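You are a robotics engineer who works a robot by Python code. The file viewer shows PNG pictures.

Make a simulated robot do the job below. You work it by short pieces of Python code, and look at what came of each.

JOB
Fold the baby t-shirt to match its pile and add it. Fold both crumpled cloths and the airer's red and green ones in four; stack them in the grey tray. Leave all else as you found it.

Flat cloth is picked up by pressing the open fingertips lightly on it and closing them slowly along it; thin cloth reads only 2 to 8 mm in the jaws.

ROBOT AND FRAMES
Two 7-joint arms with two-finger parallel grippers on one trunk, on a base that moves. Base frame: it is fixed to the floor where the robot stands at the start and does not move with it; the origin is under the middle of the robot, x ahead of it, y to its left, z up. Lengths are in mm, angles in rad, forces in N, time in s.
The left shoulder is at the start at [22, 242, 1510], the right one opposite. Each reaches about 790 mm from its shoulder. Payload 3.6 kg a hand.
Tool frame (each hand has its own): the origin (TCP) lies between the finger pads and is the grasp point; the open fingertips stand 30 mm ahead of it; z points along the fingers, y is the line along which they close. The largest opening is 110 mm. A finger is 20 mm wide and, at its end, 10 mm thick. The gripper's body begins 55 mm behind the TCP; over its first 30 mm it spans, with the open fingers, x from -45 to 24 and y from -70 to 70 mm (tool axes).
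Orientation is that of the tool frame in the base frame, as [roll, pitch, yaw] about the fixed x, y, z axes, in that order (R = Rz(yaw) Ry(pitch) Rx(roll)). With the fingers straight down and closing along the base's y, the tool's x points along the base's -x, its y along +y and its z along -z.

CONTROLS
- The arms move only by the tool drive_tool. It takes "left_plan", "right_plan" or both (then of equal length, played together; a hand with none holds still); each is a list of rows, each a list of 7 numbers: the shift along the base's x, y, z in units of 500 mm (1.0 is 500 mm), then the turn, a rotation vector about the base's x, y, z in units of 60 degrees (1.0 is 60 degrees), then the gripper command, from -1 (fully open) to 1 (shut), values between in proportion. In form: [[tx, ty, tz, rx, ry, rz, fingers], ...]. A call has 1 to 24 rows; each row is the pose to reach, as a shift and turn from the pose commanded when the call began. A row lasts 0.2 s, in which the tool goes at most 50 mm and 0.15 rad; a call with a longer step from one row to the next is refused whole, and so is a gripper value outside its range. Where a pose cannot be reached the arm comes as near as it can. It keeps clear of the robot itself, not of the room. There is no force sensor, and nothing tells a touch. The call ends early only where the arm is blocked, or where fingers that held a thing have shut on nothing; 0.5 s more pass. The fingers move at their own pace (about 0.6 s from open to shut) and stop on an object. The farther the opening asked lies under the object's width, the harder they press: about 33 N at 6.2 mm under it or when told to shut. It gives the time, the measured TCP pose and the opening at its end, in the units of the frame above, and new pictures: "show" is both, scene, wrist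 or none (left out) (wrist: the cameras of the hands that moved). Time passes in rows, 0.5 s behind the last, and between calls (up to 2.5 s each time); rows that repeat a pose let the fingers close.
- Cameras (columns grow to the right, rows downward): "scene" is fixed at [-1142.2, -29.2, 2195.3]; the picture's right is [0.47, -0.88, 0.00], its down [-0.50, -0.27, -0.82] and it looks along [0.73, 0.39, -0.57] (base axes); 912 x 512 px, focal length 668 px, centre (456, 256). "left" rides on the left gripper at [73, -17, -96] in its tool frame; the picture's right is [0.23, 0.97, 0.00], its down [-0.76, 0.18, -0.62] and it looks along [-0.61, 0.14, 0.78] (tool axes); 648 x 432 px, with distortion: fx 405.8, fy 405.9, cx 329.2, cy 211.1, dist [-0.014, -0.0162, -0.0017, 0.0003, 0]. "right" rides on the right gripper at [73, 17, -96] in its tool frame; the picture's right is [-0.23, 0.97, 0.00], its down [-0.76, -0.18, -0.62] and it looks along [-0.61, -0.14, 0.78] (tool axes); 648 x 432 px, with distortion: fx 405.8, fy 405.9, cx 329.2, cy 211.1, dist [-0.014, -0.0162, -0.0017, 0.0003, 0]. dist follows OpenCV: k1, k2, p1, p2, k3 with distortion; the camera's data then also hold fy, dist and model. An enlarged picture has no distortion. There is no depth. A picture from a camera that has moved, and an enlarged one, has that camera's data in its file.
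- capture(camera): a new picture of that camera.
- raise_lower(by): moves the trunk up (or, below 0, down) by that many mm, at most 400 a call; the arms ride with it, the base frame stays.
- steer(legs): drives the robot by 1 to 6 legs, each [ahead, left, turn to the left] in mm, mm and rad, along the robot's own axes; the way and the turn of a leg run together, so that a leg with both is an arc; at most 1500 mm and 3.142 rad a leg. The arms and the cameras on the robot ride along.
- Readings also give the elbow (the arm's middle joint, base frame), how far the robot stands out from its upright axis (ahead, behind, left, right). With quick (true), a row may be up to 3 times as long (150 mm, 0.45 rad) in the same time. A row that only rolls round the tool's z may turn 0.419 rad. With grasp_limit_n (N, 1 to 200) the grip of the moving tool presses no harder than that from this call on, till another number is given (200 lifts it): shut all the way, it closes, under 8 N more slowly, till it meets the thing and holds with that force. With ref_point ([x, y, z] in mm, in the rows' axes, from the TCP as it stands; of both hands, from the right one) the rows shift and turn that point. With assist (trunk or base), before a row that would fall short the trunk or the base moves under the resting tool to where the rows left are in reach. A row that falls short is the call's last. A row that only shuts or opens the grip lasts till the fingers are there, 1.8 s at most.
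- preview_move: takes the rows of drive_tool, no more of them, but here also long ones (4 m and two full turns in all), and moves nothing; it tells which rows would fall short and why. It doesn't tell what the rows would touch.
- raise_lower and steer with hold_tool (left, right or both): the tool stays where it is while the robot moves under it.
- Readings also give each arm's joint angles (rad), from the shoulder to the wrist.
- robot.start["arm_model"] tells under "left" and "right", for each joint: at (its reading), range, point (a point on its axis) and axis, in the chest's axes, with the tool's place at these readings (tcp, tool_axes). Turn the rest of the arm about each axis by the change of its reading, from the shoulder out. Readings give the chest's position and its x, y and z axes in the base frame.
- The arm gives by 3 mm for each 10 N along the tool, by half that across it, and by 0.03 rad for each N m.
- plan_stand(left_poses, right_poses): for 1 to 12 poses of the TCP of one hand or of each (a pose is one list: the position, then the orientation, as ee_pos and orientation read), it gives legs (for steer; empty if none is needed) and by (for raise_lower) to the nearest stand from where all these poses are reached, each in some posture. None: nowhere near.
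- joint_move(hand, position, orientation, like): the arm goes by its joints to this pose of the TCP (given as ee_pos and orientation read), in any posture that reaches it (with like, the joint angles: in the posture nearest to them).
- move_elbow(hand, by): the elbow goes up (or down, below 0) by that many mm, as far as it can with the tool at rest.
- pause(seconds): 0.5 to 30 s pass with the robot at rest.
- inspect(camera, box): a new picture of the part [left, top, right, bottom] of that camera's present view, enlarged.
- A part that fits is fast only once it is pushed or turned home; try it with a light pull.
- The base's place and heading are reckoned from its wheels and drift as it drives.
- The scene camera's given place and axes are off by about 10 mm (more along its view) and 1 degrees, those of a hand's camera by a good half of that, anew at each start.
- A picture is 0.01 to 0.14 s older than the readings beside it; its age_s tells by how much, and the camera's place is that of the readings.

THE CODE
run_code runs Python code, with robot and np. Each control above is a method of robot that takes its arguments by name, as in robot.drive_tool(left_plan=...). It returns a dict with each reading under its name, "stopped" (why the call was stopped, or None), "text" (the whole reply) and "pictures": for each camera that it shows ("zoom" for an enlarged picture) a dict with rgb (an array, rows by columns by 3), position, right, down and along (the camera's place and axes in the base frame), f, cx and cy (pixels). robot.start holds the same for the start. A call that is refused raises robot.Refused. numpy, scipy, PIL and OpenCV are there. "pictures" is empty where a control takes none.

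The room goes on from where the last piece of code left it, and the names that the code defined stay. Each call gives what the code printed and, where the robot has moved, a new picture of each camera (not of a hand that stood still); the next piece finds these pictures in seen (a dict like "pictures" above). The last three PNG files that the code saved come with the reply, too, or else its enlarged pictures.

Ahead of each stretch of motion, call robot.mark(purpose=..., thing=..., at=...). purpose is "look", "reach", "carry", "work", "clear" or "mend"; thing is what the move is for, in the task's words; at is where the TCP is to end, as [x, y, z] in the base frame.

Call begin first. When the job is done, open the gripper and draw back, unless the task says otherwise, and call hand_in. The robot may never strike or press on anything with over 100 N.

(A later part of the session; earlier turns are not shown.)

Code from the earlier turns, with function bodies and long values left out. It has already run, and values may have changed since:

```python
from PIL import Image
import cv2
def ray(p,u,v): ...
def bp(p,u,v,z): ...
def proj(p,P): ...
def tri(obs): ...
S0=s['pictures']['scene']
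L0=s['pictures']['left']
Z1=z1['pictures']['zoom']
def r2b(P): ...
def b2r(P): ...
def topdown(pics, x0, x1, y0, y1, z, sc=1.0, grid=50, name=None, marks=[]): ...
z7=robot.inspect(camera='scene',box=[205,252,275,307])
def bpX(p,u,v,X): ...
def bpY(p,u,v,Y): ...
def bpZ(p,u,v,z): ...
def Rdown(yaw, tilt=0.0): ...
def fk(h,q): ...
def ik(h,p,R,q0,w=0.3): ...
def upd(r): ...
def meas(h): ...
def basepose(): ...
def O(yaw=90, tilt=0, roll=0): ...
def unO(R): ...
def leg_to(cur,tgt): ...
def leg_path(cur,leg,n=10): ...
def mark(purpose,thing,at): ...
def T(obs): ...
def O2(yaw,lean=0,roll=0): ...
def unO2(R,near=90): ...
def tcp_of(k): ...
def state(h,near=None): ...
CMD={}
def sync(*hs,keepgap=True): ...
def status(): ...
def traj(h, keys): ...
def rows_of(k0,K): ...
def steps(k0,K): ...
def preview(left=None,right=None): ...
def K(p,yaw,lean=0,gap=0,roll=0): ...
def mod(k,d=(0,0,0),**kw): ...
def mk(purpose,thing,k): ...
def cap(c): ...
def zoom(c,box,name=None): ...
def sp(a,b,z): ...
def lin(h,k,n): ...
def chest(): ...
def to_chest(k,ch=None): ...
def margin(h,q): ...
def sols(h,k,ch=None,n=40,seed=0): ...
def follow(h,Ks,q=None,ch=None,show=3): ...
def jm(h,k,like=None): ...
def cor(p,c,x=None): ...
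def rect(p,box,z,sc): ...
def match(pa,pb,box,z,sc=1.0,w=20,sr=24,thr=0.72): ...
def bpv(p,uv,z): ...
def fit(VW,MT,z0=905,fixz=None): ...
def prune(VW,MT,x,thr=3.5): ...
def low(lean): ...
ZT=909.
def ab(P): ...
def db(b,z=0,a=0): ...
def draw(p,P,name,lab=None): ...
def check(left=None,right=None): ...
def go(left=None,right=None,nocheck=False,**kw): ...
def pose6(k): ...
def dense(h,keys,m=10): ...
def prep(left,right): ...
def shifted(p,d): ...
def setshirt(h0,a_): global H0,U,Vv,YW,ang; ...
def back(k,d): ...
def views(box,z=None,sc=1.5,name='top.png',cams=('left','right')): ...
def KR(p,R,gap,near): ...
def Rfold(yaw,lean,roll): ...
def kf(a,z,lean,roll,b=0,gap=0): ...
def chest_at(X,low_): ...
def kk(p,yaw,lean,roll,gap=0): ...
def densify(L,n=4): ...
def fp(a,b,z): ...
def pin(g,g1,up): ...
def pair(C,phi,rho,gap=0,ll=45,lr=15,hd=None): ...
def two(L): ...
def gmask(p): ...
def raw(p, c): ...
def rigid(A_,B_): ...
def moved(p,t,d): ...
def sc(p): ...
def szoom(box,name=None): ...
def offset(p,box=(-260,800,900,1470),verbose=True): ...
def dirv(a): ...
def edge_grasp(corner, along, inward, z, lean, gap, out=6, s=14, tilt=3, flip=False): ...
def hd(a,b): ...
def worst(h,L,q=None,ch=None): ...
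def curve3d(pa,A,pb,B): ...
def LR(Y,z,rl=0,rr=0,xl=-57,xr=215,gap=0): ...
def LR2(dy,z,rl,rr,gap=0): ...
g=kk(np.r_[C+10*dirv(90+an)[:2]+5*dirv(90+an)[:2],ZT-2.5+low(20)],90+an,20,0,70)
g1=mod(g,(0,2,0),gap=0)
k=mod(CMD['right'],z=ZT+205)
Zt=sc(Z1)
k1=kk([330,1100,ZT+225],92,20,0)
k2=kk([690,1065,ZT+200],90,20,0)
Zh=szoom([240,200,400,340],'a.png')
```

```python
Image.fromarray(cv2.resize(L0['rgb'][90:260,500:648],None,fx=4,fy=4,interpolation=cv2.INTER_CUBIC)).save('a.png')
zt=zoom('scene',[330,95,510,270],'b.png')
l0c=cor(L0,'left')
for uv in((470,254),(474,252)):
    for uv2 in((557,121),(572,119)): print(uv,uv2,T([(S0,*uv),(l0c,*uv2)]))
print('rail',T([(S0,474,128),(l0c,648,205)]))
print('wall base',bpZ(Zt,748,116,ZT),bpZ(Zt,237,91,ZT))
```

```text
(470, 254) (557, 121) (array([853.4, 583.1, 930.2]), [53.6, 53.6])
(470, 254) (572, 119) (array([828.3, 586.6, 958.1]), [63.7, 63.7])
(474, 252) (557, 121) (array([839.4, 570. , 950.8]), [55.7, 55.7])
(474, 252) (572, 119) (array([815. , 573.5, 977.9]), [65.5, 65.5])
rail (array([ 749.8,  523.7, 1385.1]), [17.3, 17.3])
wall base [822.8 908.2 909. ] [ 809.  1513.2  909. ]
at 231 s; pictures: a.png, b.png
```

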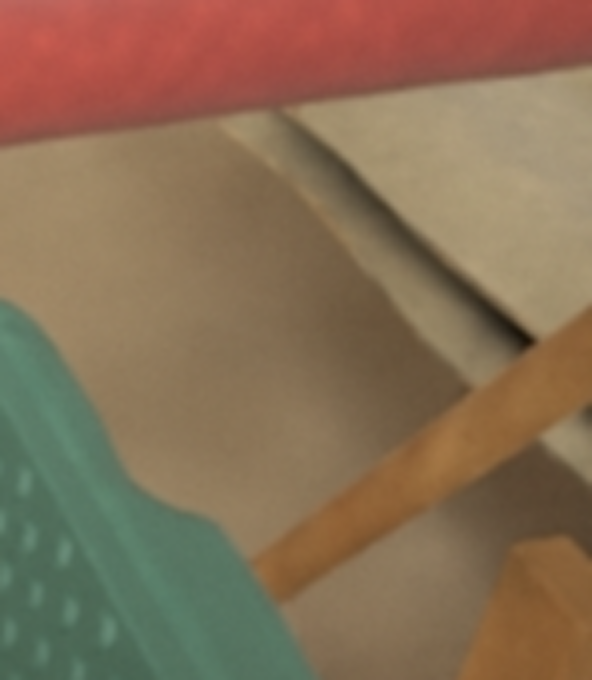

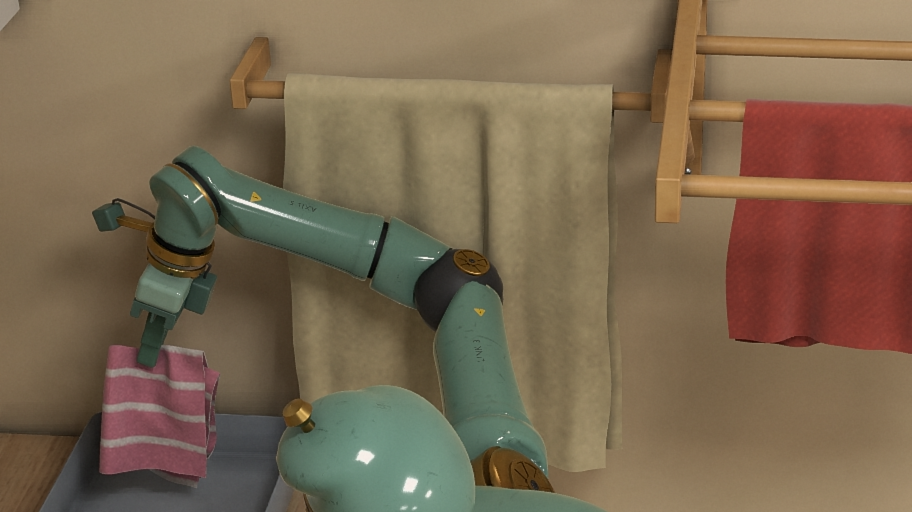

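```python
zt_=sc(zt);w=bpX(zt_,262,38,822);print(w,bpZ(zt_,238,80,w[2]))
mk('carry','pink crumpled cloth',K([575,1063,ZT+20],90,20))
r=upd(robot.move_elbow(hand='right',by=55));status()
kr=[(3,kk([718,1078,ZT+165],90,20,0)),(2,kk([700,1072,ZT+140],90,20,0)),(3,kk([660,1066,ZT+102],90,20,-3)),(3,kk([612,1063,ZT+56],90,20,-7)),(4,kk([574,1063,ZT+20],90,20,-10))]
res=follow('right',prep(None,kr)[0]['right'],show=3)
if max(x[2][3][0] for x in res)<680:
    go(right=kr)
    Zh=szoom([255,215,375,325],'a.png')
```

```text
[ 822.   944.8 1419.4] [ 713.2  943.  1419.4]
t 231.7 stopped None base [151.8 551.8  90.2] chest [ 150.1  617.4 1153.9]
  left tip [-120.1 1089.4 1108.8   39.9   25.3    0.1   39.8] err [-0.1 -0.6 -0.2 -0.1  0.3  0.1] elbow [-348.5  798.8 1227. ] q [2.2, 1.05, -1.66, 1.73, -1.73, 1.67, -0.68]
  right tip [ 690.  1065.3 1110.    90.2   20.2   -0.3    3.9] err [-0.   0.3  1.   0.2  0.2 -0.3] elbow [ 681.2  707.5 1248. ] q [2.9, 1.24, -2.52, 1.44, -1.84, 1.72, -0.46]
0 e0 [2.84, 1.23, -2.51, 1.37, -1.81, 1.67, -0.5] elbow [ 680.2  714.5 1246.5] wrist [ 706.2  996.9 1304.4]
3 e0 [2.77, 1.27, -2.51, 1.39, -1.8, 1.58, -0.46] elbow [ 684.8  714.5 1231.3] wrist [ 711.6 1000.3 1268.3]
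6 e0 [2.77, 1.34, -2.53, 1.62, -1.9, 1.51, -0.25] elbow [ 691.6  704.3 1213.5] wrist [ 668.3  992.3 1230.9]
9 e0 [2.66, 1.33, -2.53, 1.83, -2.04, 1.41, 0.04] elbow [ 690.6  712.5 1209. ] wrist [ 605.7  988.2 1184.6]
12 e0 [2.54, 1.25, -2.52, 1.94, -2.13, 1.32, 0.28] elbow [ 682.5  735.1 1215.7] wrist [ 558.3  987.7 1148.2]
14 e0 [2.48, 1.2, -2.52, 1.97, -2.18, 1.29, 0.39] elbow [ 676.8  748.7 1219. ] wrist [ 538.1  987.7 1132.6]
at 232 s; pictures: scene
```

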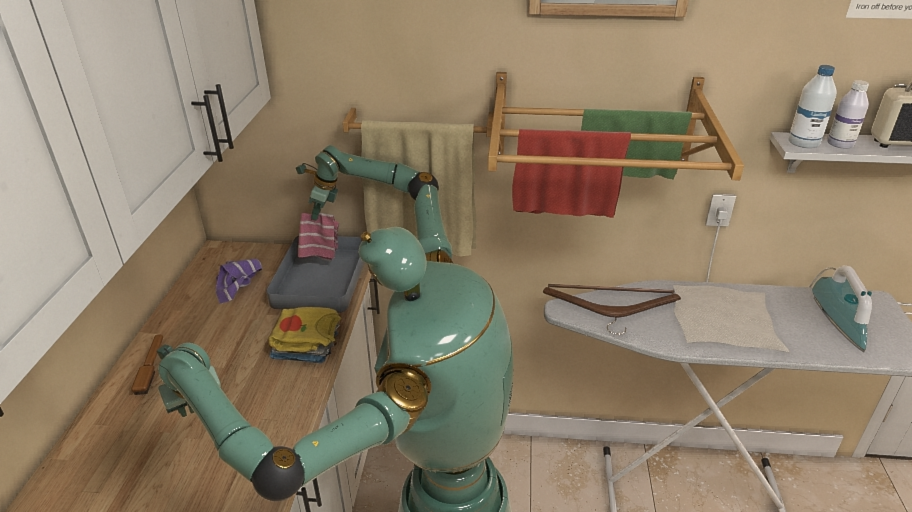

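```python
r=upd(robot.steer(legs=[leg_to(basepose(),(87,553,90))],hold_tool='right'));sync();status()
res=follow('right',prep(None,kr)[0]['right'],show=5)
assert max(x[2][3][0] for x in res)<650
go(right=kr)
Zh=szoom([255,215,375,325],'a.png')
```

```text
t 234.8 stopped None base [ 86.5 553.4  89.9] chest [  85.6  618.7 1154.1]
  left tip [-183.7 1091.  1108.7   39.7   25.3    0.1   39.8] err [0. 0. 0. 0. 0. 0.] elbow [-412.8  801.4 1226.9] q [2.2, 1.05, -1.66, 1.73, -1.73, 1.67, -0.68]
  right tip [ 689.6 1065.7 1110.    90.1   20.1   -0.3    3.9] err [0. 0. 0. 0. 0. 0.] elbow [ 613.8  717.7 1248.9] q [2.82, 1.22, -2.5, 1.18, -1.79, 1.73, -0.7]
0 e0 [2.74, 1.19, -2.49, 1.09, -1.74, 1.68, -0.75] elbow [ 611.3  729.5 1247.6] wrist [ 705.5  997.1 1304.9]
5 e0 [2.7, 1.31, -2.49, 1.29, -1.8, 1.54, -0.57] elbow [ 624.8  712.8 1216.3] wrist [ 686.2  994.4 1243.4]
10 e0 [2.64, 1.39, -2.53, 1.72, -2.05, 1.39, -0.11] elbow [ 631.3  702.6 1193.1] wrist [ 586.7  987.7 1170.2]
14 e0 [2.52, 1.33, -2.53, 1.85, -2.15, 1.29, 0.15] elbow [ 626.6  719.7 1197. ] wrist [ 538.   987.7 1132.6]
t 239.4 stopped None base [ 86.5 553.4  89.9] chest [  85.8  618.5 1154.3]
  left tip [-183.5 1091.  1108.8   39.7   25.3    0.1   39.8] err [0.2 0.  0.1 0.  0.  0. ] elbow [-412.8  801.4 1226.9] q [2.2, 1.05, -1.67, 1.73, -1.73, 1.67, -0.68]
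  right tip [ 573.7 1063.   928.6   93.6   19.9  -10.6    3.9] err [-0.3 -0.  -0.4 -0.   0.3  0.1] elbow [ 630.1  715.1 1172. ] q [2.23, 1.39, -2.17, 1.85, -2.25, 1.4, 0.09]
at 240 s; pictures: scene, right, left, a.png
```

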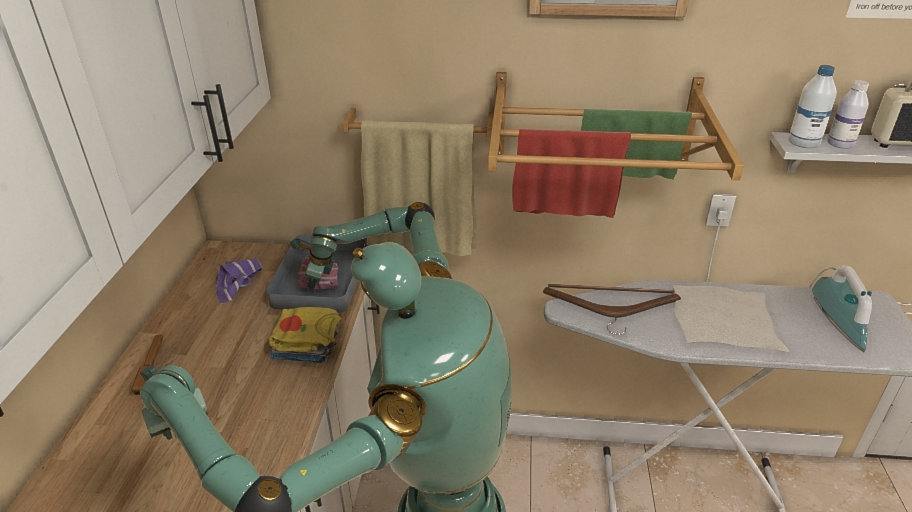

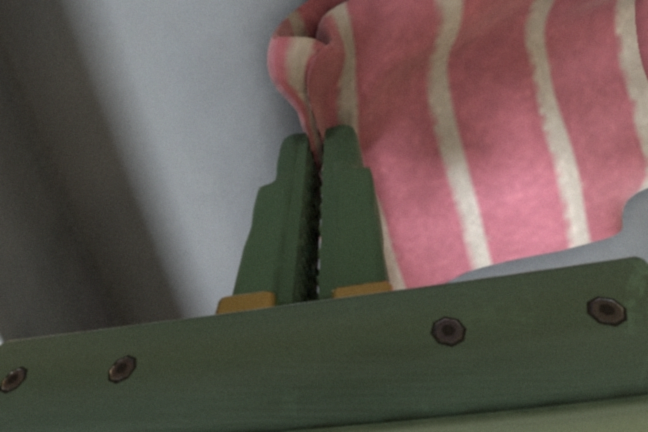

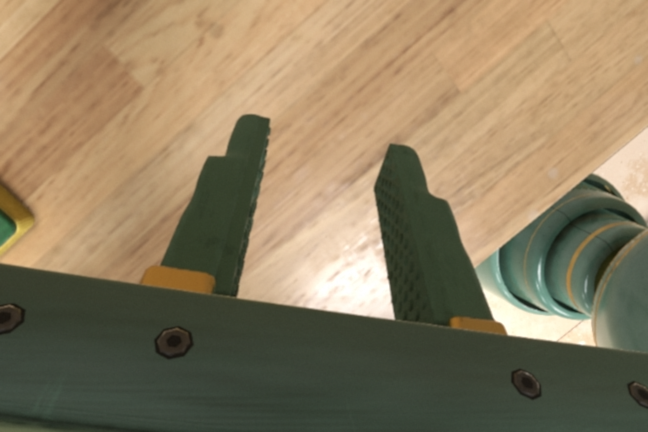

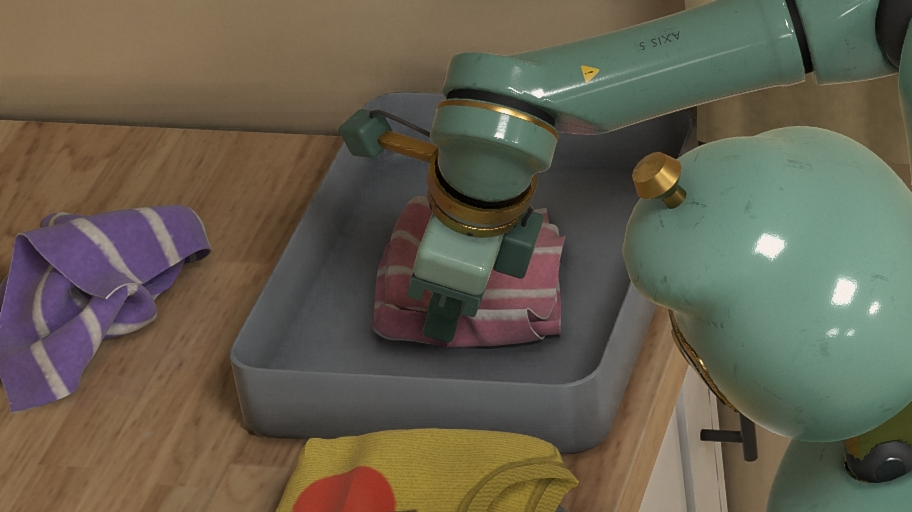

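```python
b=CMD['right'].copy()
hr=K([600,1190,ZT+240],90,38,40)
mk('clear','pink crumpled cloth',hr)
go(right=[(2,mod(b,(-3,0,0),gap=18)),(3,mod(b,(-10,-5,40),gap=24)),(7,hr)])
Zh=szoom([265,225,375,320],'a.png')
```

```text
t 242.5 stopped None base [ 86.4 553.4  89.9] chest [  85.7  618.2 1154.8]
  left tip [-183.2 1090.9 1108.8   39.7   25.3    0.1   39.8] err [ 0.5 -0.1  0.1  0.   0.   0. ] elbow [-413.1  800.2 1227. ] q [2.2, 1.05, -1.67, 1.73, -1.73, 1.67, -0.68]
  right tip [ 600.6 1190.1 1149.    89.9   37.9    0.2   41.1] err [ 0.6  0.1  0.  -0.1 -0.1  0.2] elbow [ 594.1  778.4 1234.9] q [2.34, 1.11, -1.88, 1.21, -1.87, 1.43, -0.33]
at 243 s; pictures: scene, right, a.png
```

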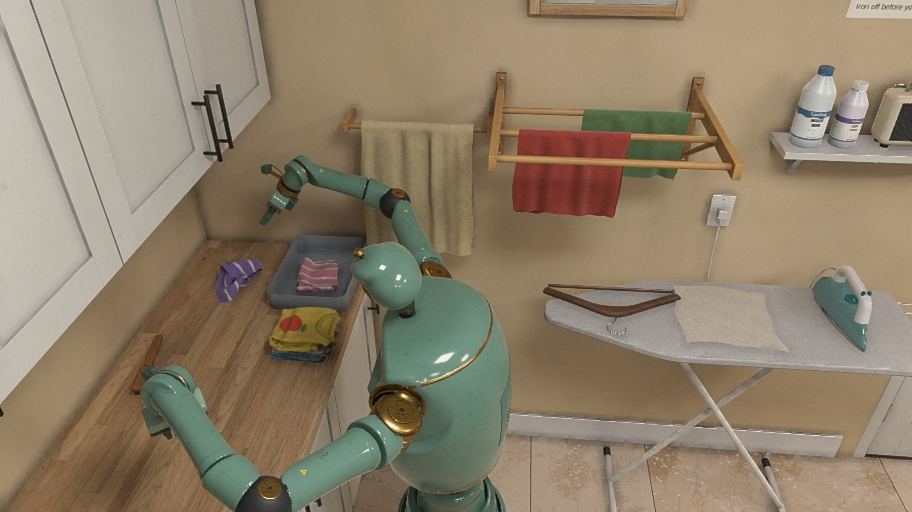

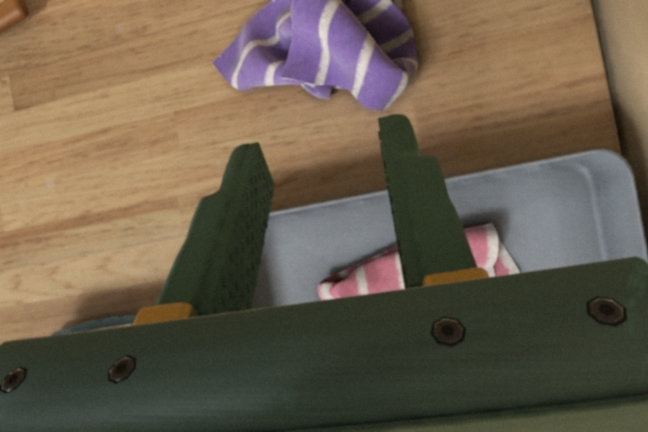

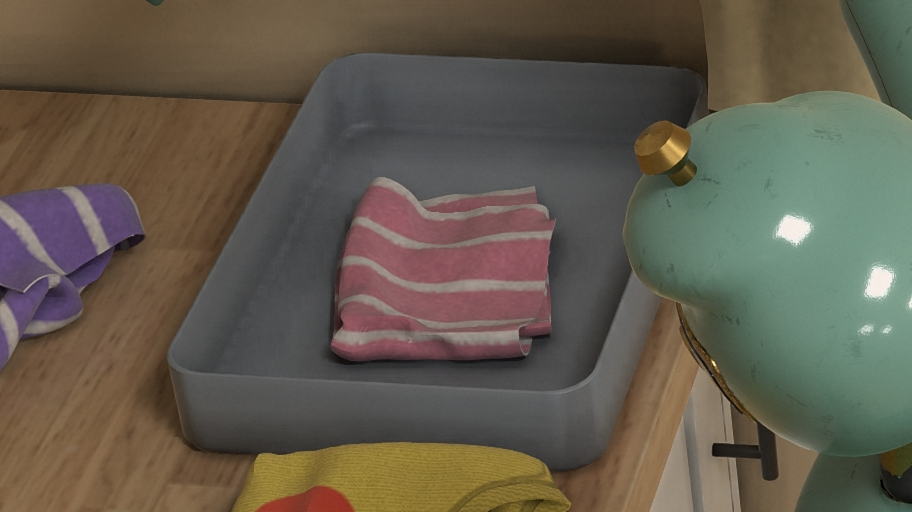

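```python
Zh=szoom([290,250,346,300],'a.png')
r_=cor(cap('right'),'right');o=offset(r_,(350,800,1180,1470))
zr2=shifted(cor(zoom('right',[200,0,440,125],'b.png'),'right'),-o)
Z7=sc(z7['pictures']['zoom'])
topdown([Zh],520,780,950,1160,ZT+12,2.5,name='c.png');
```

```text
offset [6.8 3.5] 39 39
at 243 s; pictures: a.png, b.png, c.png
```

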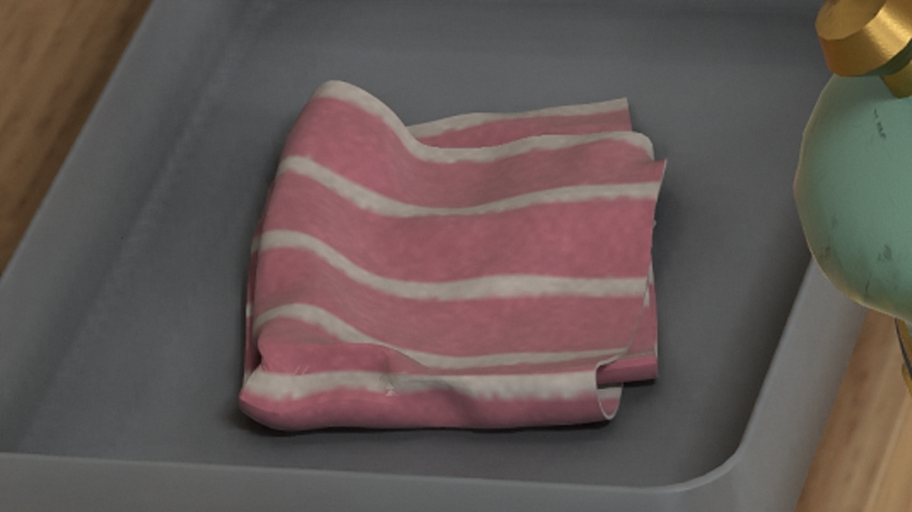

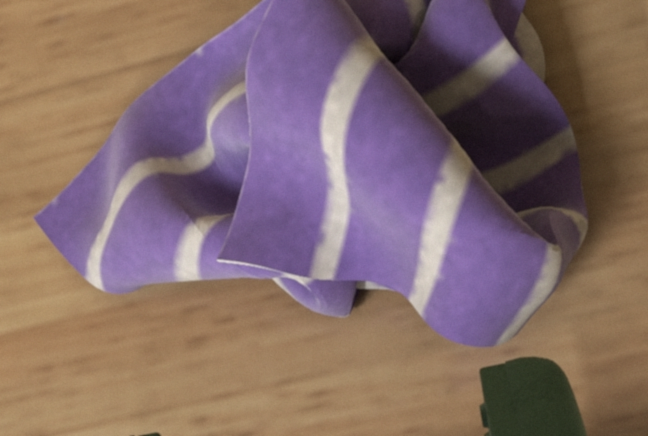

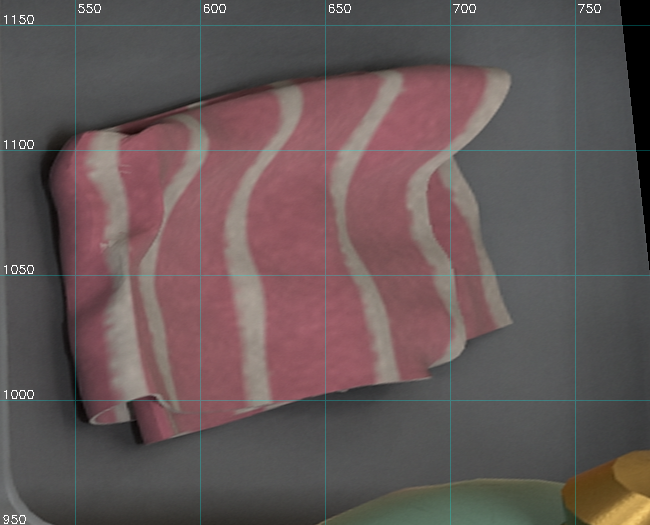

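```python
PURV=zr2
k=kk([560,1095,ZT+95],93,25,3,44)
mk('mend','pink crumpled cloth',k)
go(right=[(7,k)])
r_=cor(cap('right'),'right')
topdown([r_],480,780,950,1180,ZT+20,2.5,name='top.png');
```

```text
t 244.4 stopped None base [ 86.5 553.4  89.9] chest [  85.4  618.3 1154.8]
  left tip [-183.4 1090.9 1108.9   39.7   25.3    0.1   39.8] err [ 0.3 -0.1  0.2  0.   0.   0. ] elbow [-412.9  801.3 1227. ] q [2.2, 1.05, -1.67, 1.73, -1.73, 1.67, -0.68]
  right tip [ 560.1 1094.6 1003.5   91.6   25.2    3.3   43.9] err [ 0.1 -0.4 -0.5  0.   0.2 -0. ] elbow [ 629.   717.8 1178.9] q [2.2, 1.39, -1.94, 1.69, -1.95, 1.43, -0.15]
at 244 s; pictures: scene, right, top.png
```

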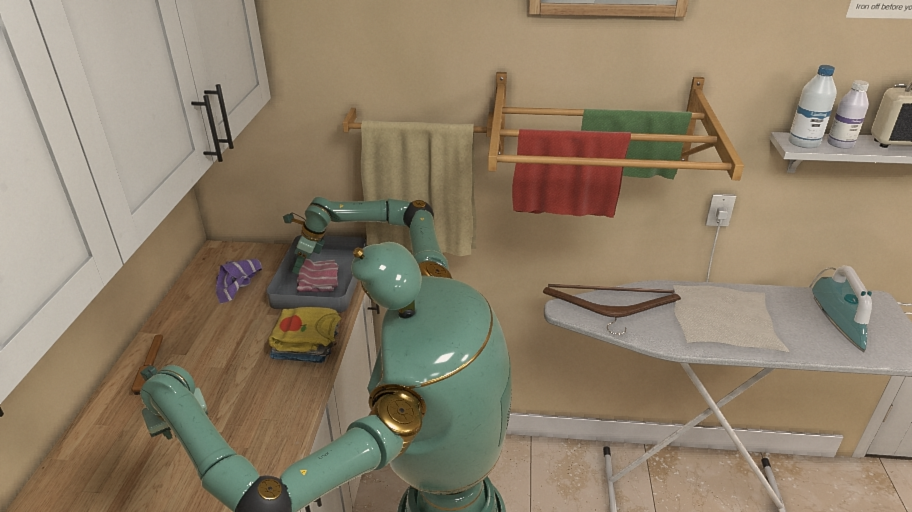

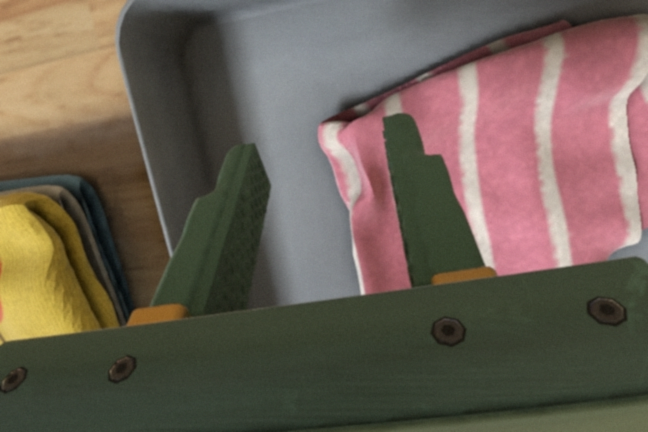

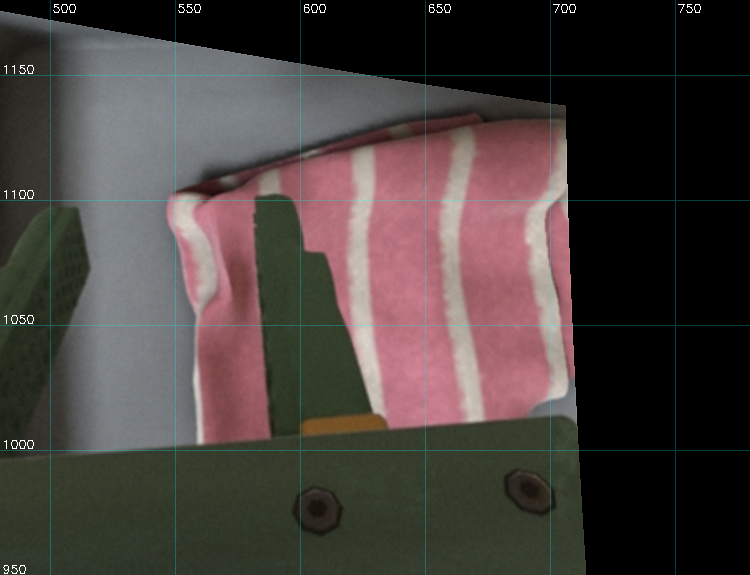

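```python
g=kk([562,1090,ZT+14+low(25)],95,25,0,38)
mk('mend','pink crumpled cloth',g)
go(right=[(3,mod(g,(0,0,25))),(3,g),(4,mod(g,(2,4,-1),gap=0)),(1,mod(g,(2,3,1),gap=0)),(4,mod(g,(35,0,80),gap=0)),(5,mod(g,(110,-5,180),gap=0))])
Zh=szoom([270,190,380,300],'a.png')
```

```text
t 249.6 stopped None base [ 86.5 553.4  89.9] chest [  85.5  618.1 1155.3]
  left tip [-183.5 1091.  1108.7   39.7   25.3    0.1   39.8] err [0.2 0.  0.  0.  0.  0. ] elbow [-413.2  800.2 1227. ] q [2.19, 1.05, -1.66, 1.73, -1.73, 1.67, -0.68]
  right tip [ 672.  1084.5 1107.7   94.9   25.1    0.1    3.1] err [-0.  -0.5  0.5 -0.1  0.1  0.1] elbow [ 622.7  725.7 1207. ] q [2.39, 1.32, -1.87, 1.23, -2.01, 1.8, -0.74]
at 250 s; pictures: scene, right, a.png
```

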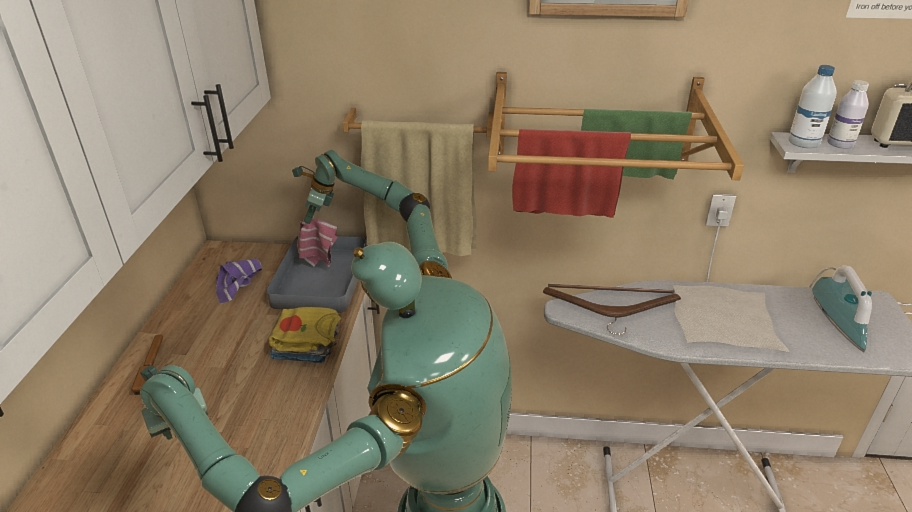

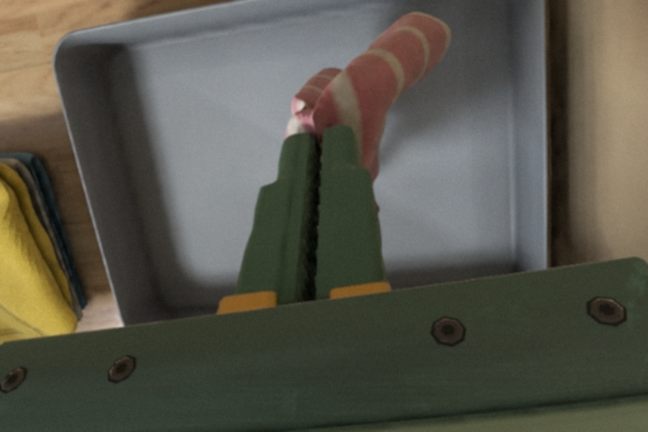

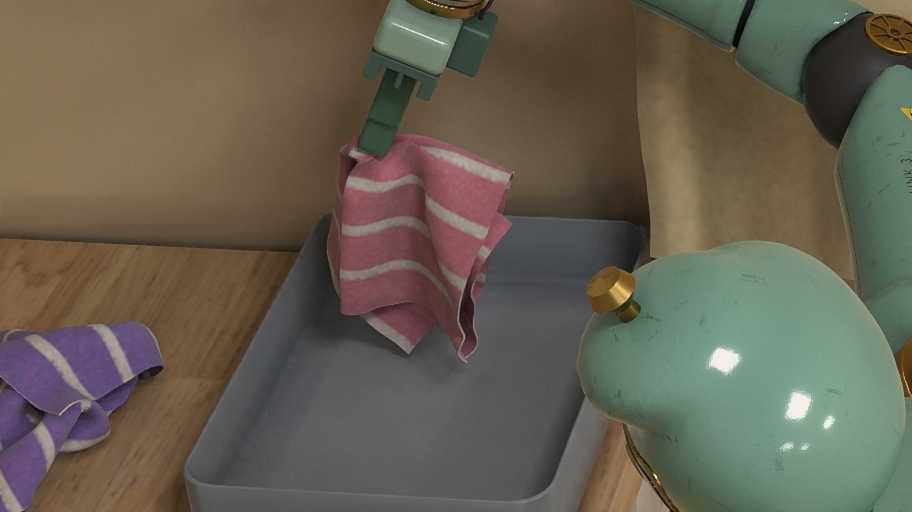

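```python
k=kk([715,1015,ZT+215],62,-6,0)
mk('mend','pink crumpled cloth',k)
go(right=[(7,k)])
Zh=szoom([275,185,385,295],'a.png')
```

```text
t 253.7 stopped None base [ 86.5 553.4  89.9] chest [  85.5  618.7 1154.4]
  left tip [-183.4 1091.2 1108.6   39.7   25.3    0.1   39.8] err [ 0.3  0.2 -0.1  0.   0.   0. ] elbow [-412.7  801.3 1227. ] q [2.2, 1.05, -1.66, 1.73, -1.73, 1.67, -0.68]
  right tip [ 715.4 1014.9 1123.8   62.    -6.1   -0.     2.9] err [ 0.4 -0.1 -0.2 -0.  -0.1 -0. ] elbow [ 565.3  807.7 1263. ] q [2.43, 0.93, -2.33, 0.52, -2.2, 2.48, -1.0]
at 255 s; pictures: scene, right, a.png
```

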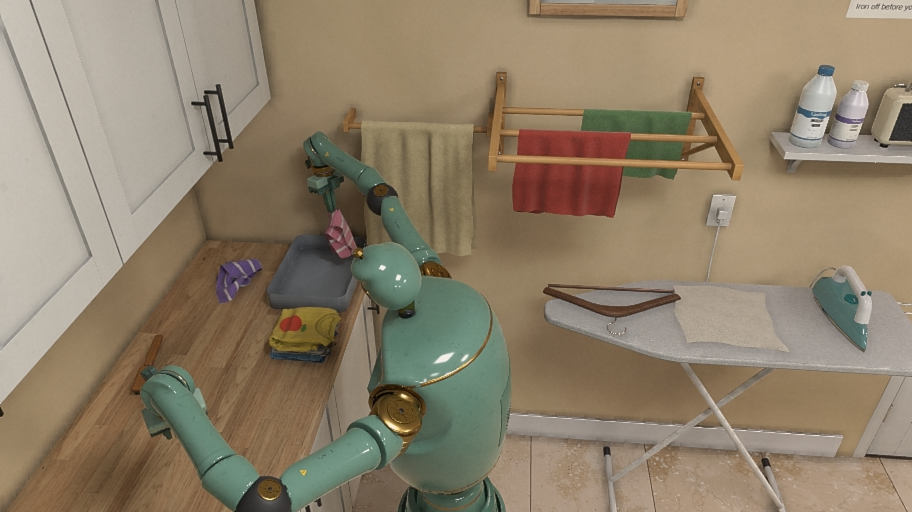

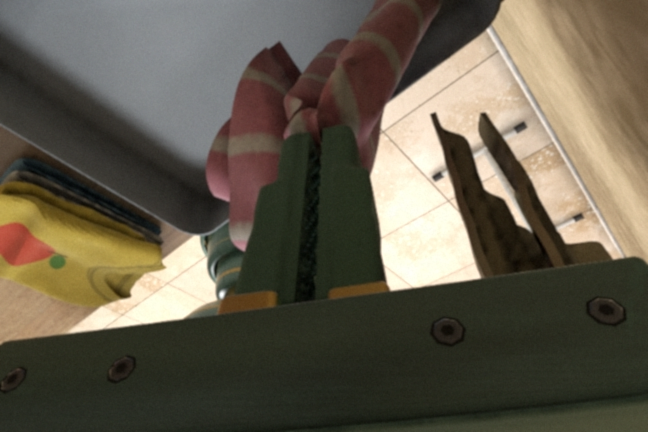

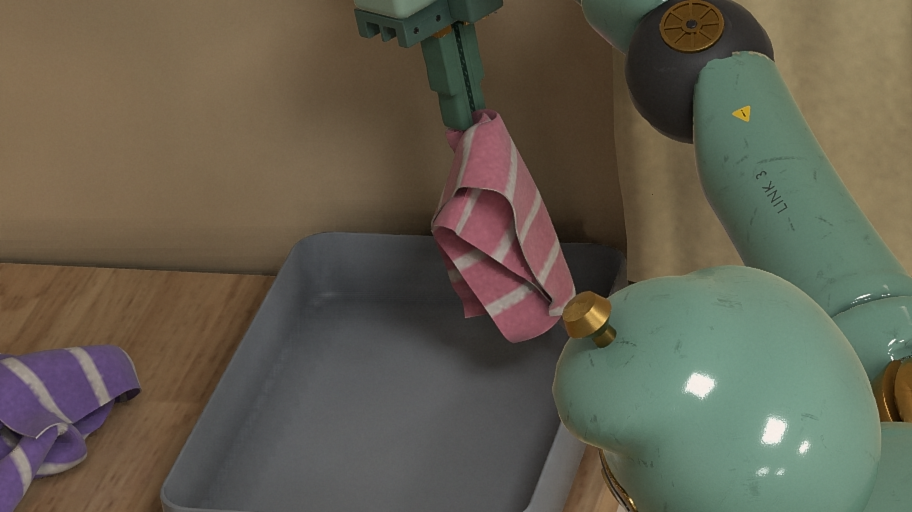

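```python
kr=[(3,kk([640,1010,ZT+265],55,0,0)),(7,kk([330,985,ZT+270],25,5,0)),(5,kk([120,950,ZT+215],5,8,0)),(4,kk([110,1030,ZT+135],5,8,0)),(4,kk([110,1120,ZT+55],5,8,0)),(3,kk([110,1160,ZT+18],5,8,3))]
e=kr[-1][1]
kr+=[(2,mod(e,(0,2,0),gap=24)),(3,mod(e,(0,0,45),gap=26)),(7,K([150,1090,ZT+200],60,25,40))]
kl=[(12,K([-110,1060,ZT+200],60,30,30))]
print(check(None,kr))
mk('mend','pink crumpled cloth',e)
go(right=kr)
Zh=szoom([170,330,320,480],'a.png')
```

```text
every row is in reach
t 265.2 stopped None base [ 86.5 553.4  89.9] chest [  85.4  618.6 1154. ]
  left tip [-183.7 1091.  1108.5   39.8   25.3   -0.    39.8] err [-0.1  0.  -0.2  0.1  0.  -0.1] elbow [-412.8  801.1 1226. ] q [2.2, 1.05, -1.66, 1.73, -1.73, 1.67, -0.68]
  right tip [ 150.5 1090.2 1109.    60.3   25.2   -0.2   40.3] err [ 0.5  0.2 -0.   0.3  0.2 -0.2] elbow [ 375.8  911.4 1294.8] q [2.24, 0.25, -1.69, 1.59, -2.23, 2.08, 1.11]
at 265 s; pictures: scene, right, a.png
```

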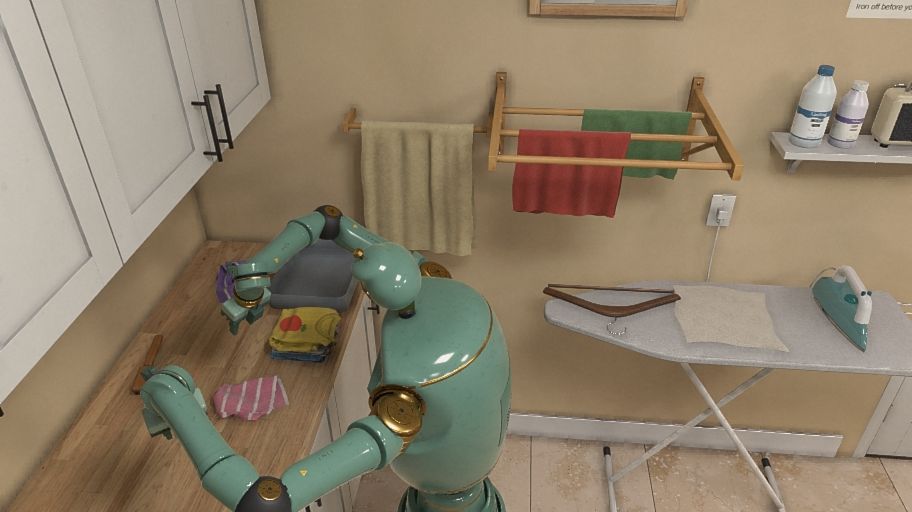

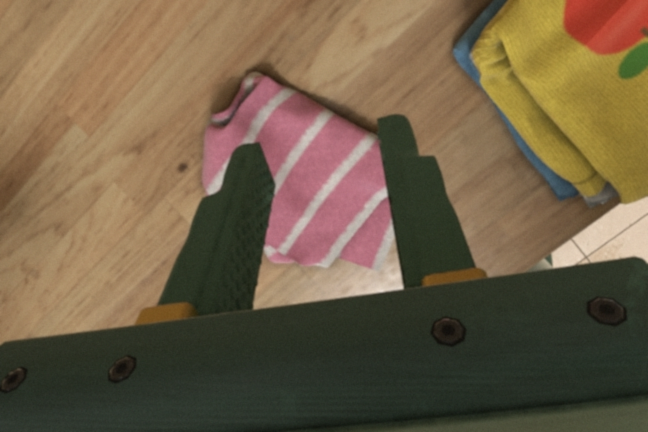

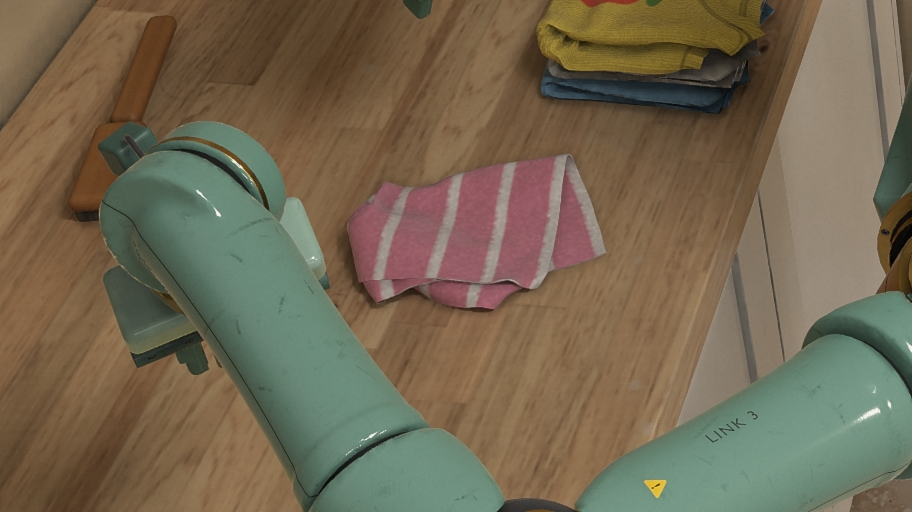

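```python
Zh=szoom([235,365,300,425],'a.png')
r_=cor(cap('right'),'right');oR=offset(r_,(-100,350,900,1400))
zr2=shifted(cor(zoom('right',[240,160,420,290],'b.png'),'right'),-oR)
```

```text
offset [-0.8 -9.3] 266 269
at 265 s; pictures: a.png, b.png
```

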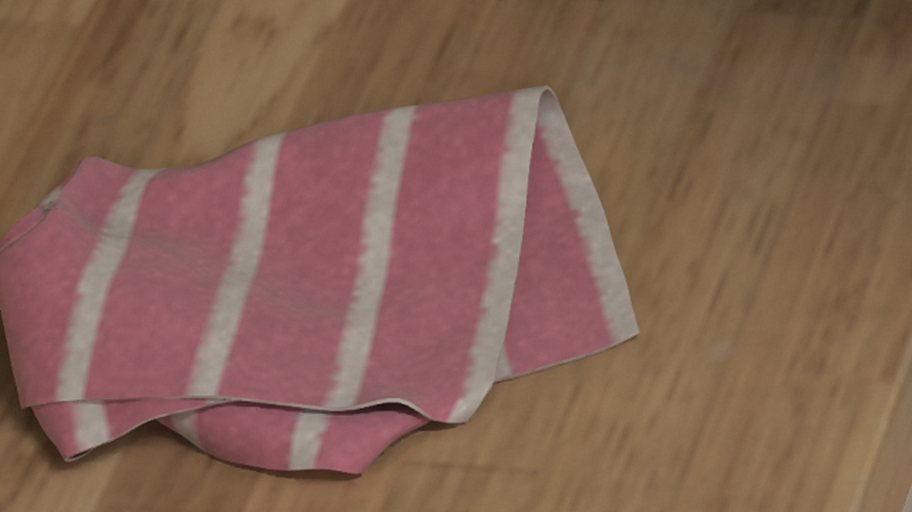

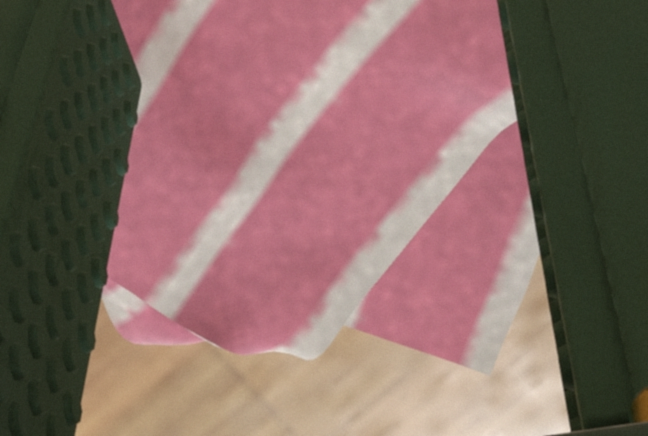

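```python
for k,o_ in {'A':[(Zh,463,422),(zr2,315,359)],'D':[(Zh,638,333),(zr2,489,374)],'st7':[(Zh,345,409),(zr2,157,312)],'cross':[(Zh,510,376),(zr2,355,330)]}.items(): print(k,T(o_))
A_p=T([(Zh,463,422),(zr2,315,359)])[0];D_p=bpZ(Zh,638,333,ZT+1)
print(bpZ(zr2,400,268,A_p[2]+4),bpZ(zr2,536,265,ZT+1),bpZ(Zh,590,190,ZT+2),D_p)
```

```text
A (array([  54.2, 1020.5,  910.3]), [5.5, 5.5])
D (array([ 90.8, 984. , 911. ]), [0.5, 0.5])
st7 (array([  38.8, 1054.6,  925.8]), [0.6, 0.6])
cross (array([  70.5, 1016.3,  910.7]), [1.0, 1.0])
[  92.4 1022.1  914.3] [119.6 999.4 910. ] [ 146.2 1017.8  911. ] [ 91.3 984.8 910. ]
at 265 s; pictures: none, as the robot has not moved
```

```python
gl,nl=edge_grasp(np.array([48,1015.]),5,1,ZT+3,40,22,out=7,s=11,tilt=2)
gr,nr=edge_grasp(D_p[:2]+oR[:2],28,1,ZT-2,-30,22,out=6,s=14,tilt=3)
print(gl,gr)
kl=[(9,mod(gl,(-8,0,42)))];kr=[(9,mod(gr,(45,10,55)))]
print(check(kl,kr))
mk('reach','pink crumpled cloth',gl)
go(kl,kr)
```

```text
[  66.2 1020.6  918.4    3.3   40.     2.6   22. ] [ 92.9 982.5 912.   29.7 -30.    3.5  22. ]
every row is in reach
t 267.5 stopped None base [ 86.4 553.4  89.9] chest [  85.1  618.8 1153.2]
  left tip [  58.6 1020.7  960.4    3.6   40.2    2.4   20.8] err [ 0.3  0.1 -0.   0.3  0.3 -0.2] elbow [-347.2  886.3 1142. ] q [1.72, 0.75, -1.61, 2.01, -1.72, 0.98, -0.56]
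  right tip [138.  992.3 967.4  29.4 -30.    3.5  21.3] err [ 0.1 -0.2  0.4 -0.3 -0.   0.1] elbow [ 488.1  899.7 1090.1] q [1.49, 0.63, -1.21, 1.86, -1.89, 1.74, 1.74]
at 268 s; pictures: scene, right, left
```

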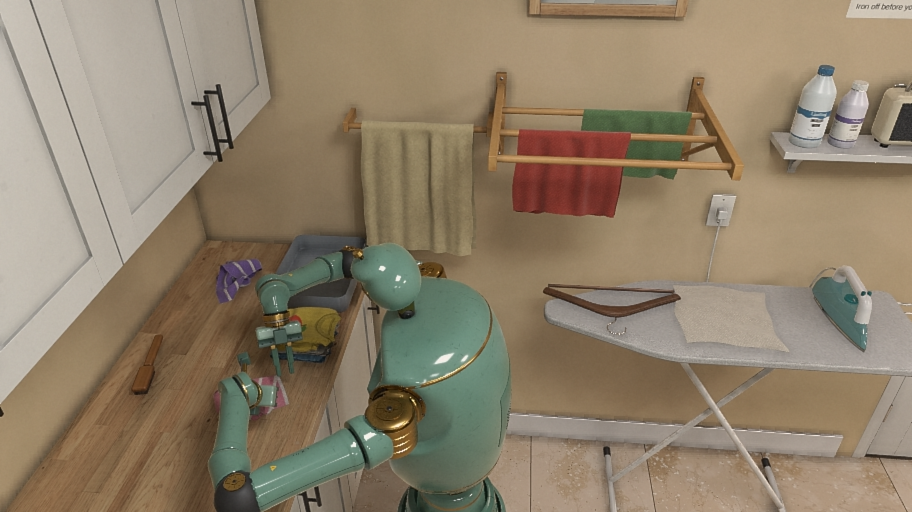

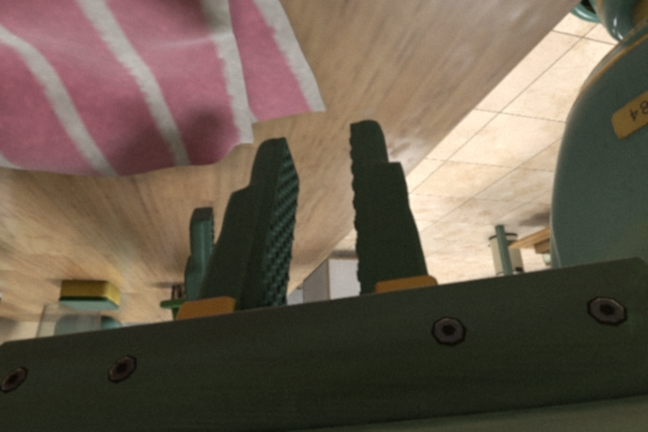

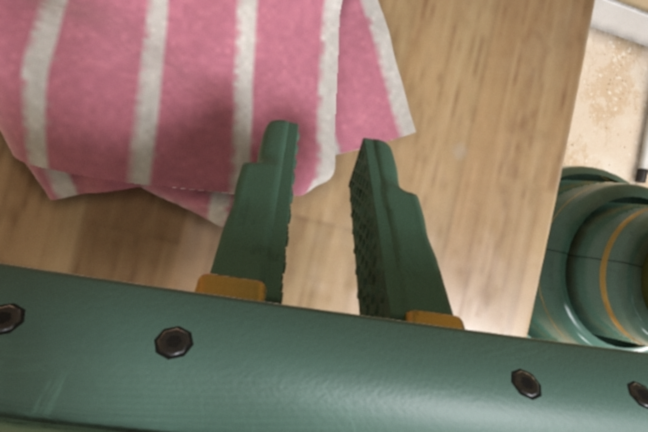

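```python
l_=cor(cap('left'),'left');r_=cor(cap('right'),'right')
oL=offset(l_,(-100,300,900,1250))
Aw=bpZ(l_,333,176,ZT+7);Aw2=bpZ(l_,335,100,ZT+10);print(Aw,Aw2,bpZ(l_,310,192,ZT+4),bpZ(l_,337,155,ZT+1),'D',bpZ(l_,416,133,ZT+1)-oL,bpZ(r_,326,111,ZT+1))
gl,nl=edge_grasp(Aw,hd(Aw,Aw2),1,ZT+2.5,40,22,out=5,s=3,tilt=2);print(gl)
l1_=mod(gl,3*nl,gap=0)
mk('reach','pink crumpled cloth',gl)
go([(4,gl),(4,mod(l1_,(1,0,0))),(1,mod(l1_,(0,0,1.2))),(4,mod(l1_,(-8,12,50)))])
```

```text
offset [ 1.  -3.2] 25 25
[  59.2 1014.9  916. ] [  92.8 1022.9  919. ] [  49.6 1023.2  913. ] [  70.3 1014.9  910. ] D [ 90.3 983.  910. ] [ 84.9 971.7 910. ]
[  68.2 1023.2  917.9   11.7   40.     2.6   22. ]
t 271.8 stopped None base [ 86.5 553.4  89.9] chest [  85.4  618.9 1153.3]
  left tip [  59.5 1037.8  968.4   12.    40.1    2.4    1.8] err [ 0.  -0.3  0.4  0.3  0.1 -0.2] elbow [-344.2  888.3 1150. ] q [1.76, 0.74, -1.62, 2.02, -1.83, 0.96, -0.33]
  right tip [138.1 992.3 967.3  29.5 -29.9   3.5  21.3] err [ 0.1 -0.2  0.3 -0.2  0.   0. ] elbow [ 487.6  901.  1089.9] q [1.49, 0.62, -1.21, 1.86, -1.89, 1.74, 1.74]
at 272 s; pictures: scene, left
```

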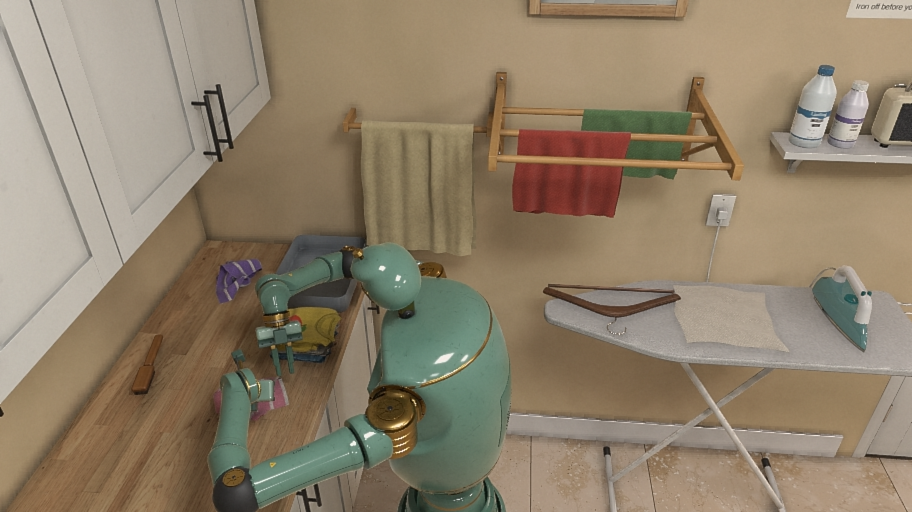

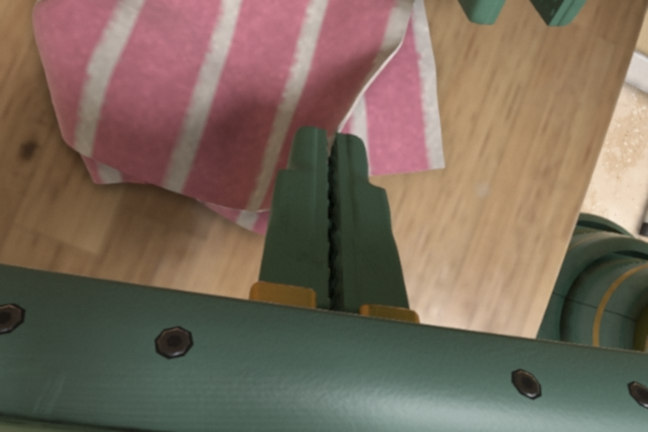

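```python
l_=cor(cap('left'),'left');r_=cor(cap('right'),'right')
Dm=bpZ(l_,444,167,ZT+1)-oL;print(Dm,bpZ(l_,430,20,ZT+2)-oL)
Dr=np.array([87.5,973.])+(Dm-[90.3,983,910])[:2]
gr,nr=edge_grasp(Dr,28,1,ZT-2,-30,24,out=6,s=14,tilt=3)
r1_=mod(gr,7*nr+[0,0,-.6],gap=0)
mk('reach','pink crumpled cloth',gr)
go(right=[(3,mod(gr,(8,0,18))),(3,gr),(5,r1_),(1,mod(r1_,(1,0,.6))),(3,mod(r1_,(14,4,35)))])
```

```text
[ 89.2 983.1 910. ] [ 156.4 1018.9  911. ]
t 275.5 stopped None base [ 86.5 553.4  89.9] chest [  85.4  618.9 1153.3]
  left tip [  59.7 1037.8  968.4   11.9   40.1    2.4    1.8] err [ 0.2 -0.3  0.4  0.2  0.1 -0.2] elbow [-344.2  888.3 1150. ] q [1.76, 0.74, -1.62, 2.02, -1.83, 0.96, -0.33]
  right tip [ 99.4 990.7 946.6  29.6 -29.8   3.3   1.8] err [ 0.4 -0.3  0.2 -0.1  0.2 -0.2] elbow [ 457.2  913.9 1077.2] q [1.46, 0.52, -1.24, 1.82, -1.94, 1.69, 1.8]
at 275 s; pictures: scene, right
```

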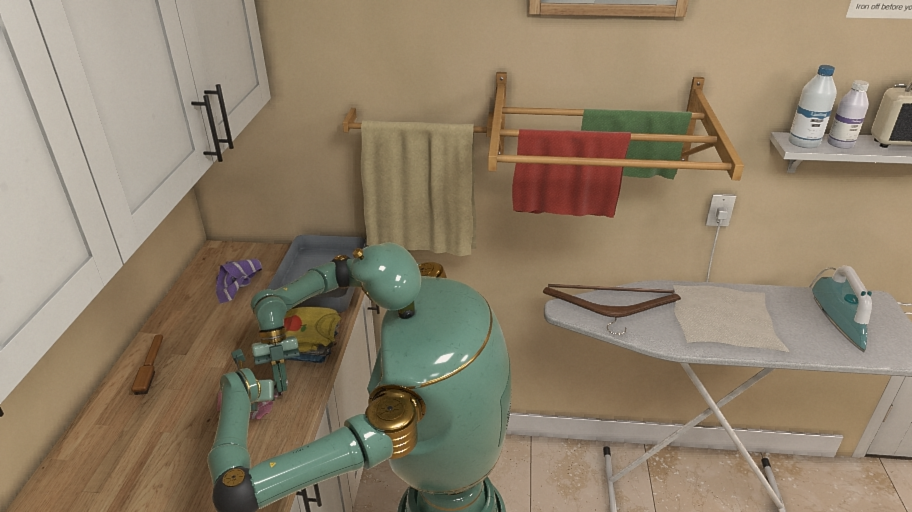

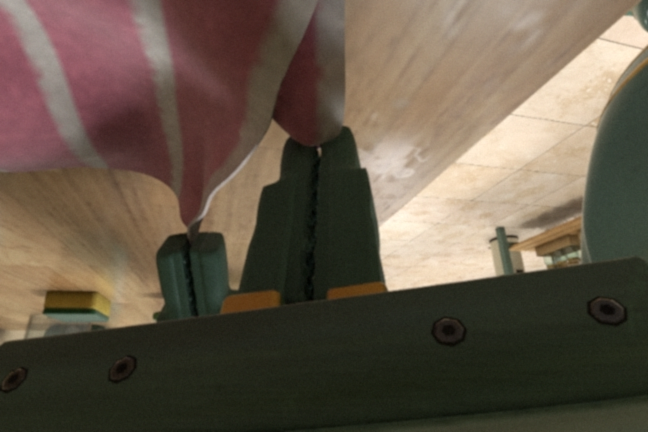

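```python
kl=[(5,kk([20,1060,1060],10,36,0)),(7,kk([-40,1060,1170],4,32,0)),(7,kk([-68,1060,1240],0,30,0))]
kr=[(5,kk([140,1000,1045],62,-20,0)),(7,kk([150,1020,1160],120,-10,0)),(7,kk([158,1060,1240],176,-10,0))]
mk('mend','pink crumpled cloth',kr[-1][1])
print(check(kl,kr))
go(kl,kr)
Zh=szoom([150,260,310,470],'a.png')
```

```text
every row is in reach
t 280.1 stopped None base [ 86.5 553.4  89.9] chest [  85.3  618.7 1154.1]
  left tip [ -67.1 1060.2 1240.    -0.1   30.     0.     1.8] err [ 0.9  0.2  0.  -0.1 -0.   0. ] elbow [-330.3  854.3 1296. ] q [2.34, 0.68, -1.58, 1.34, -1.48, 2.01, -1.39]
  right tip [ 156.3 1059.5 1240.1  176.1   -9.7   -0.2    1.8] err [-1.7 -0.5  0.1  0.1  0.3 -0.2] elbow [ 309.6  858.4 1371.9] q [2.58, 0.03, -2.01, 0.94, -1.78, 2.48, -1.68]
at 281 s; pictures: scene, right, left, a.png
```

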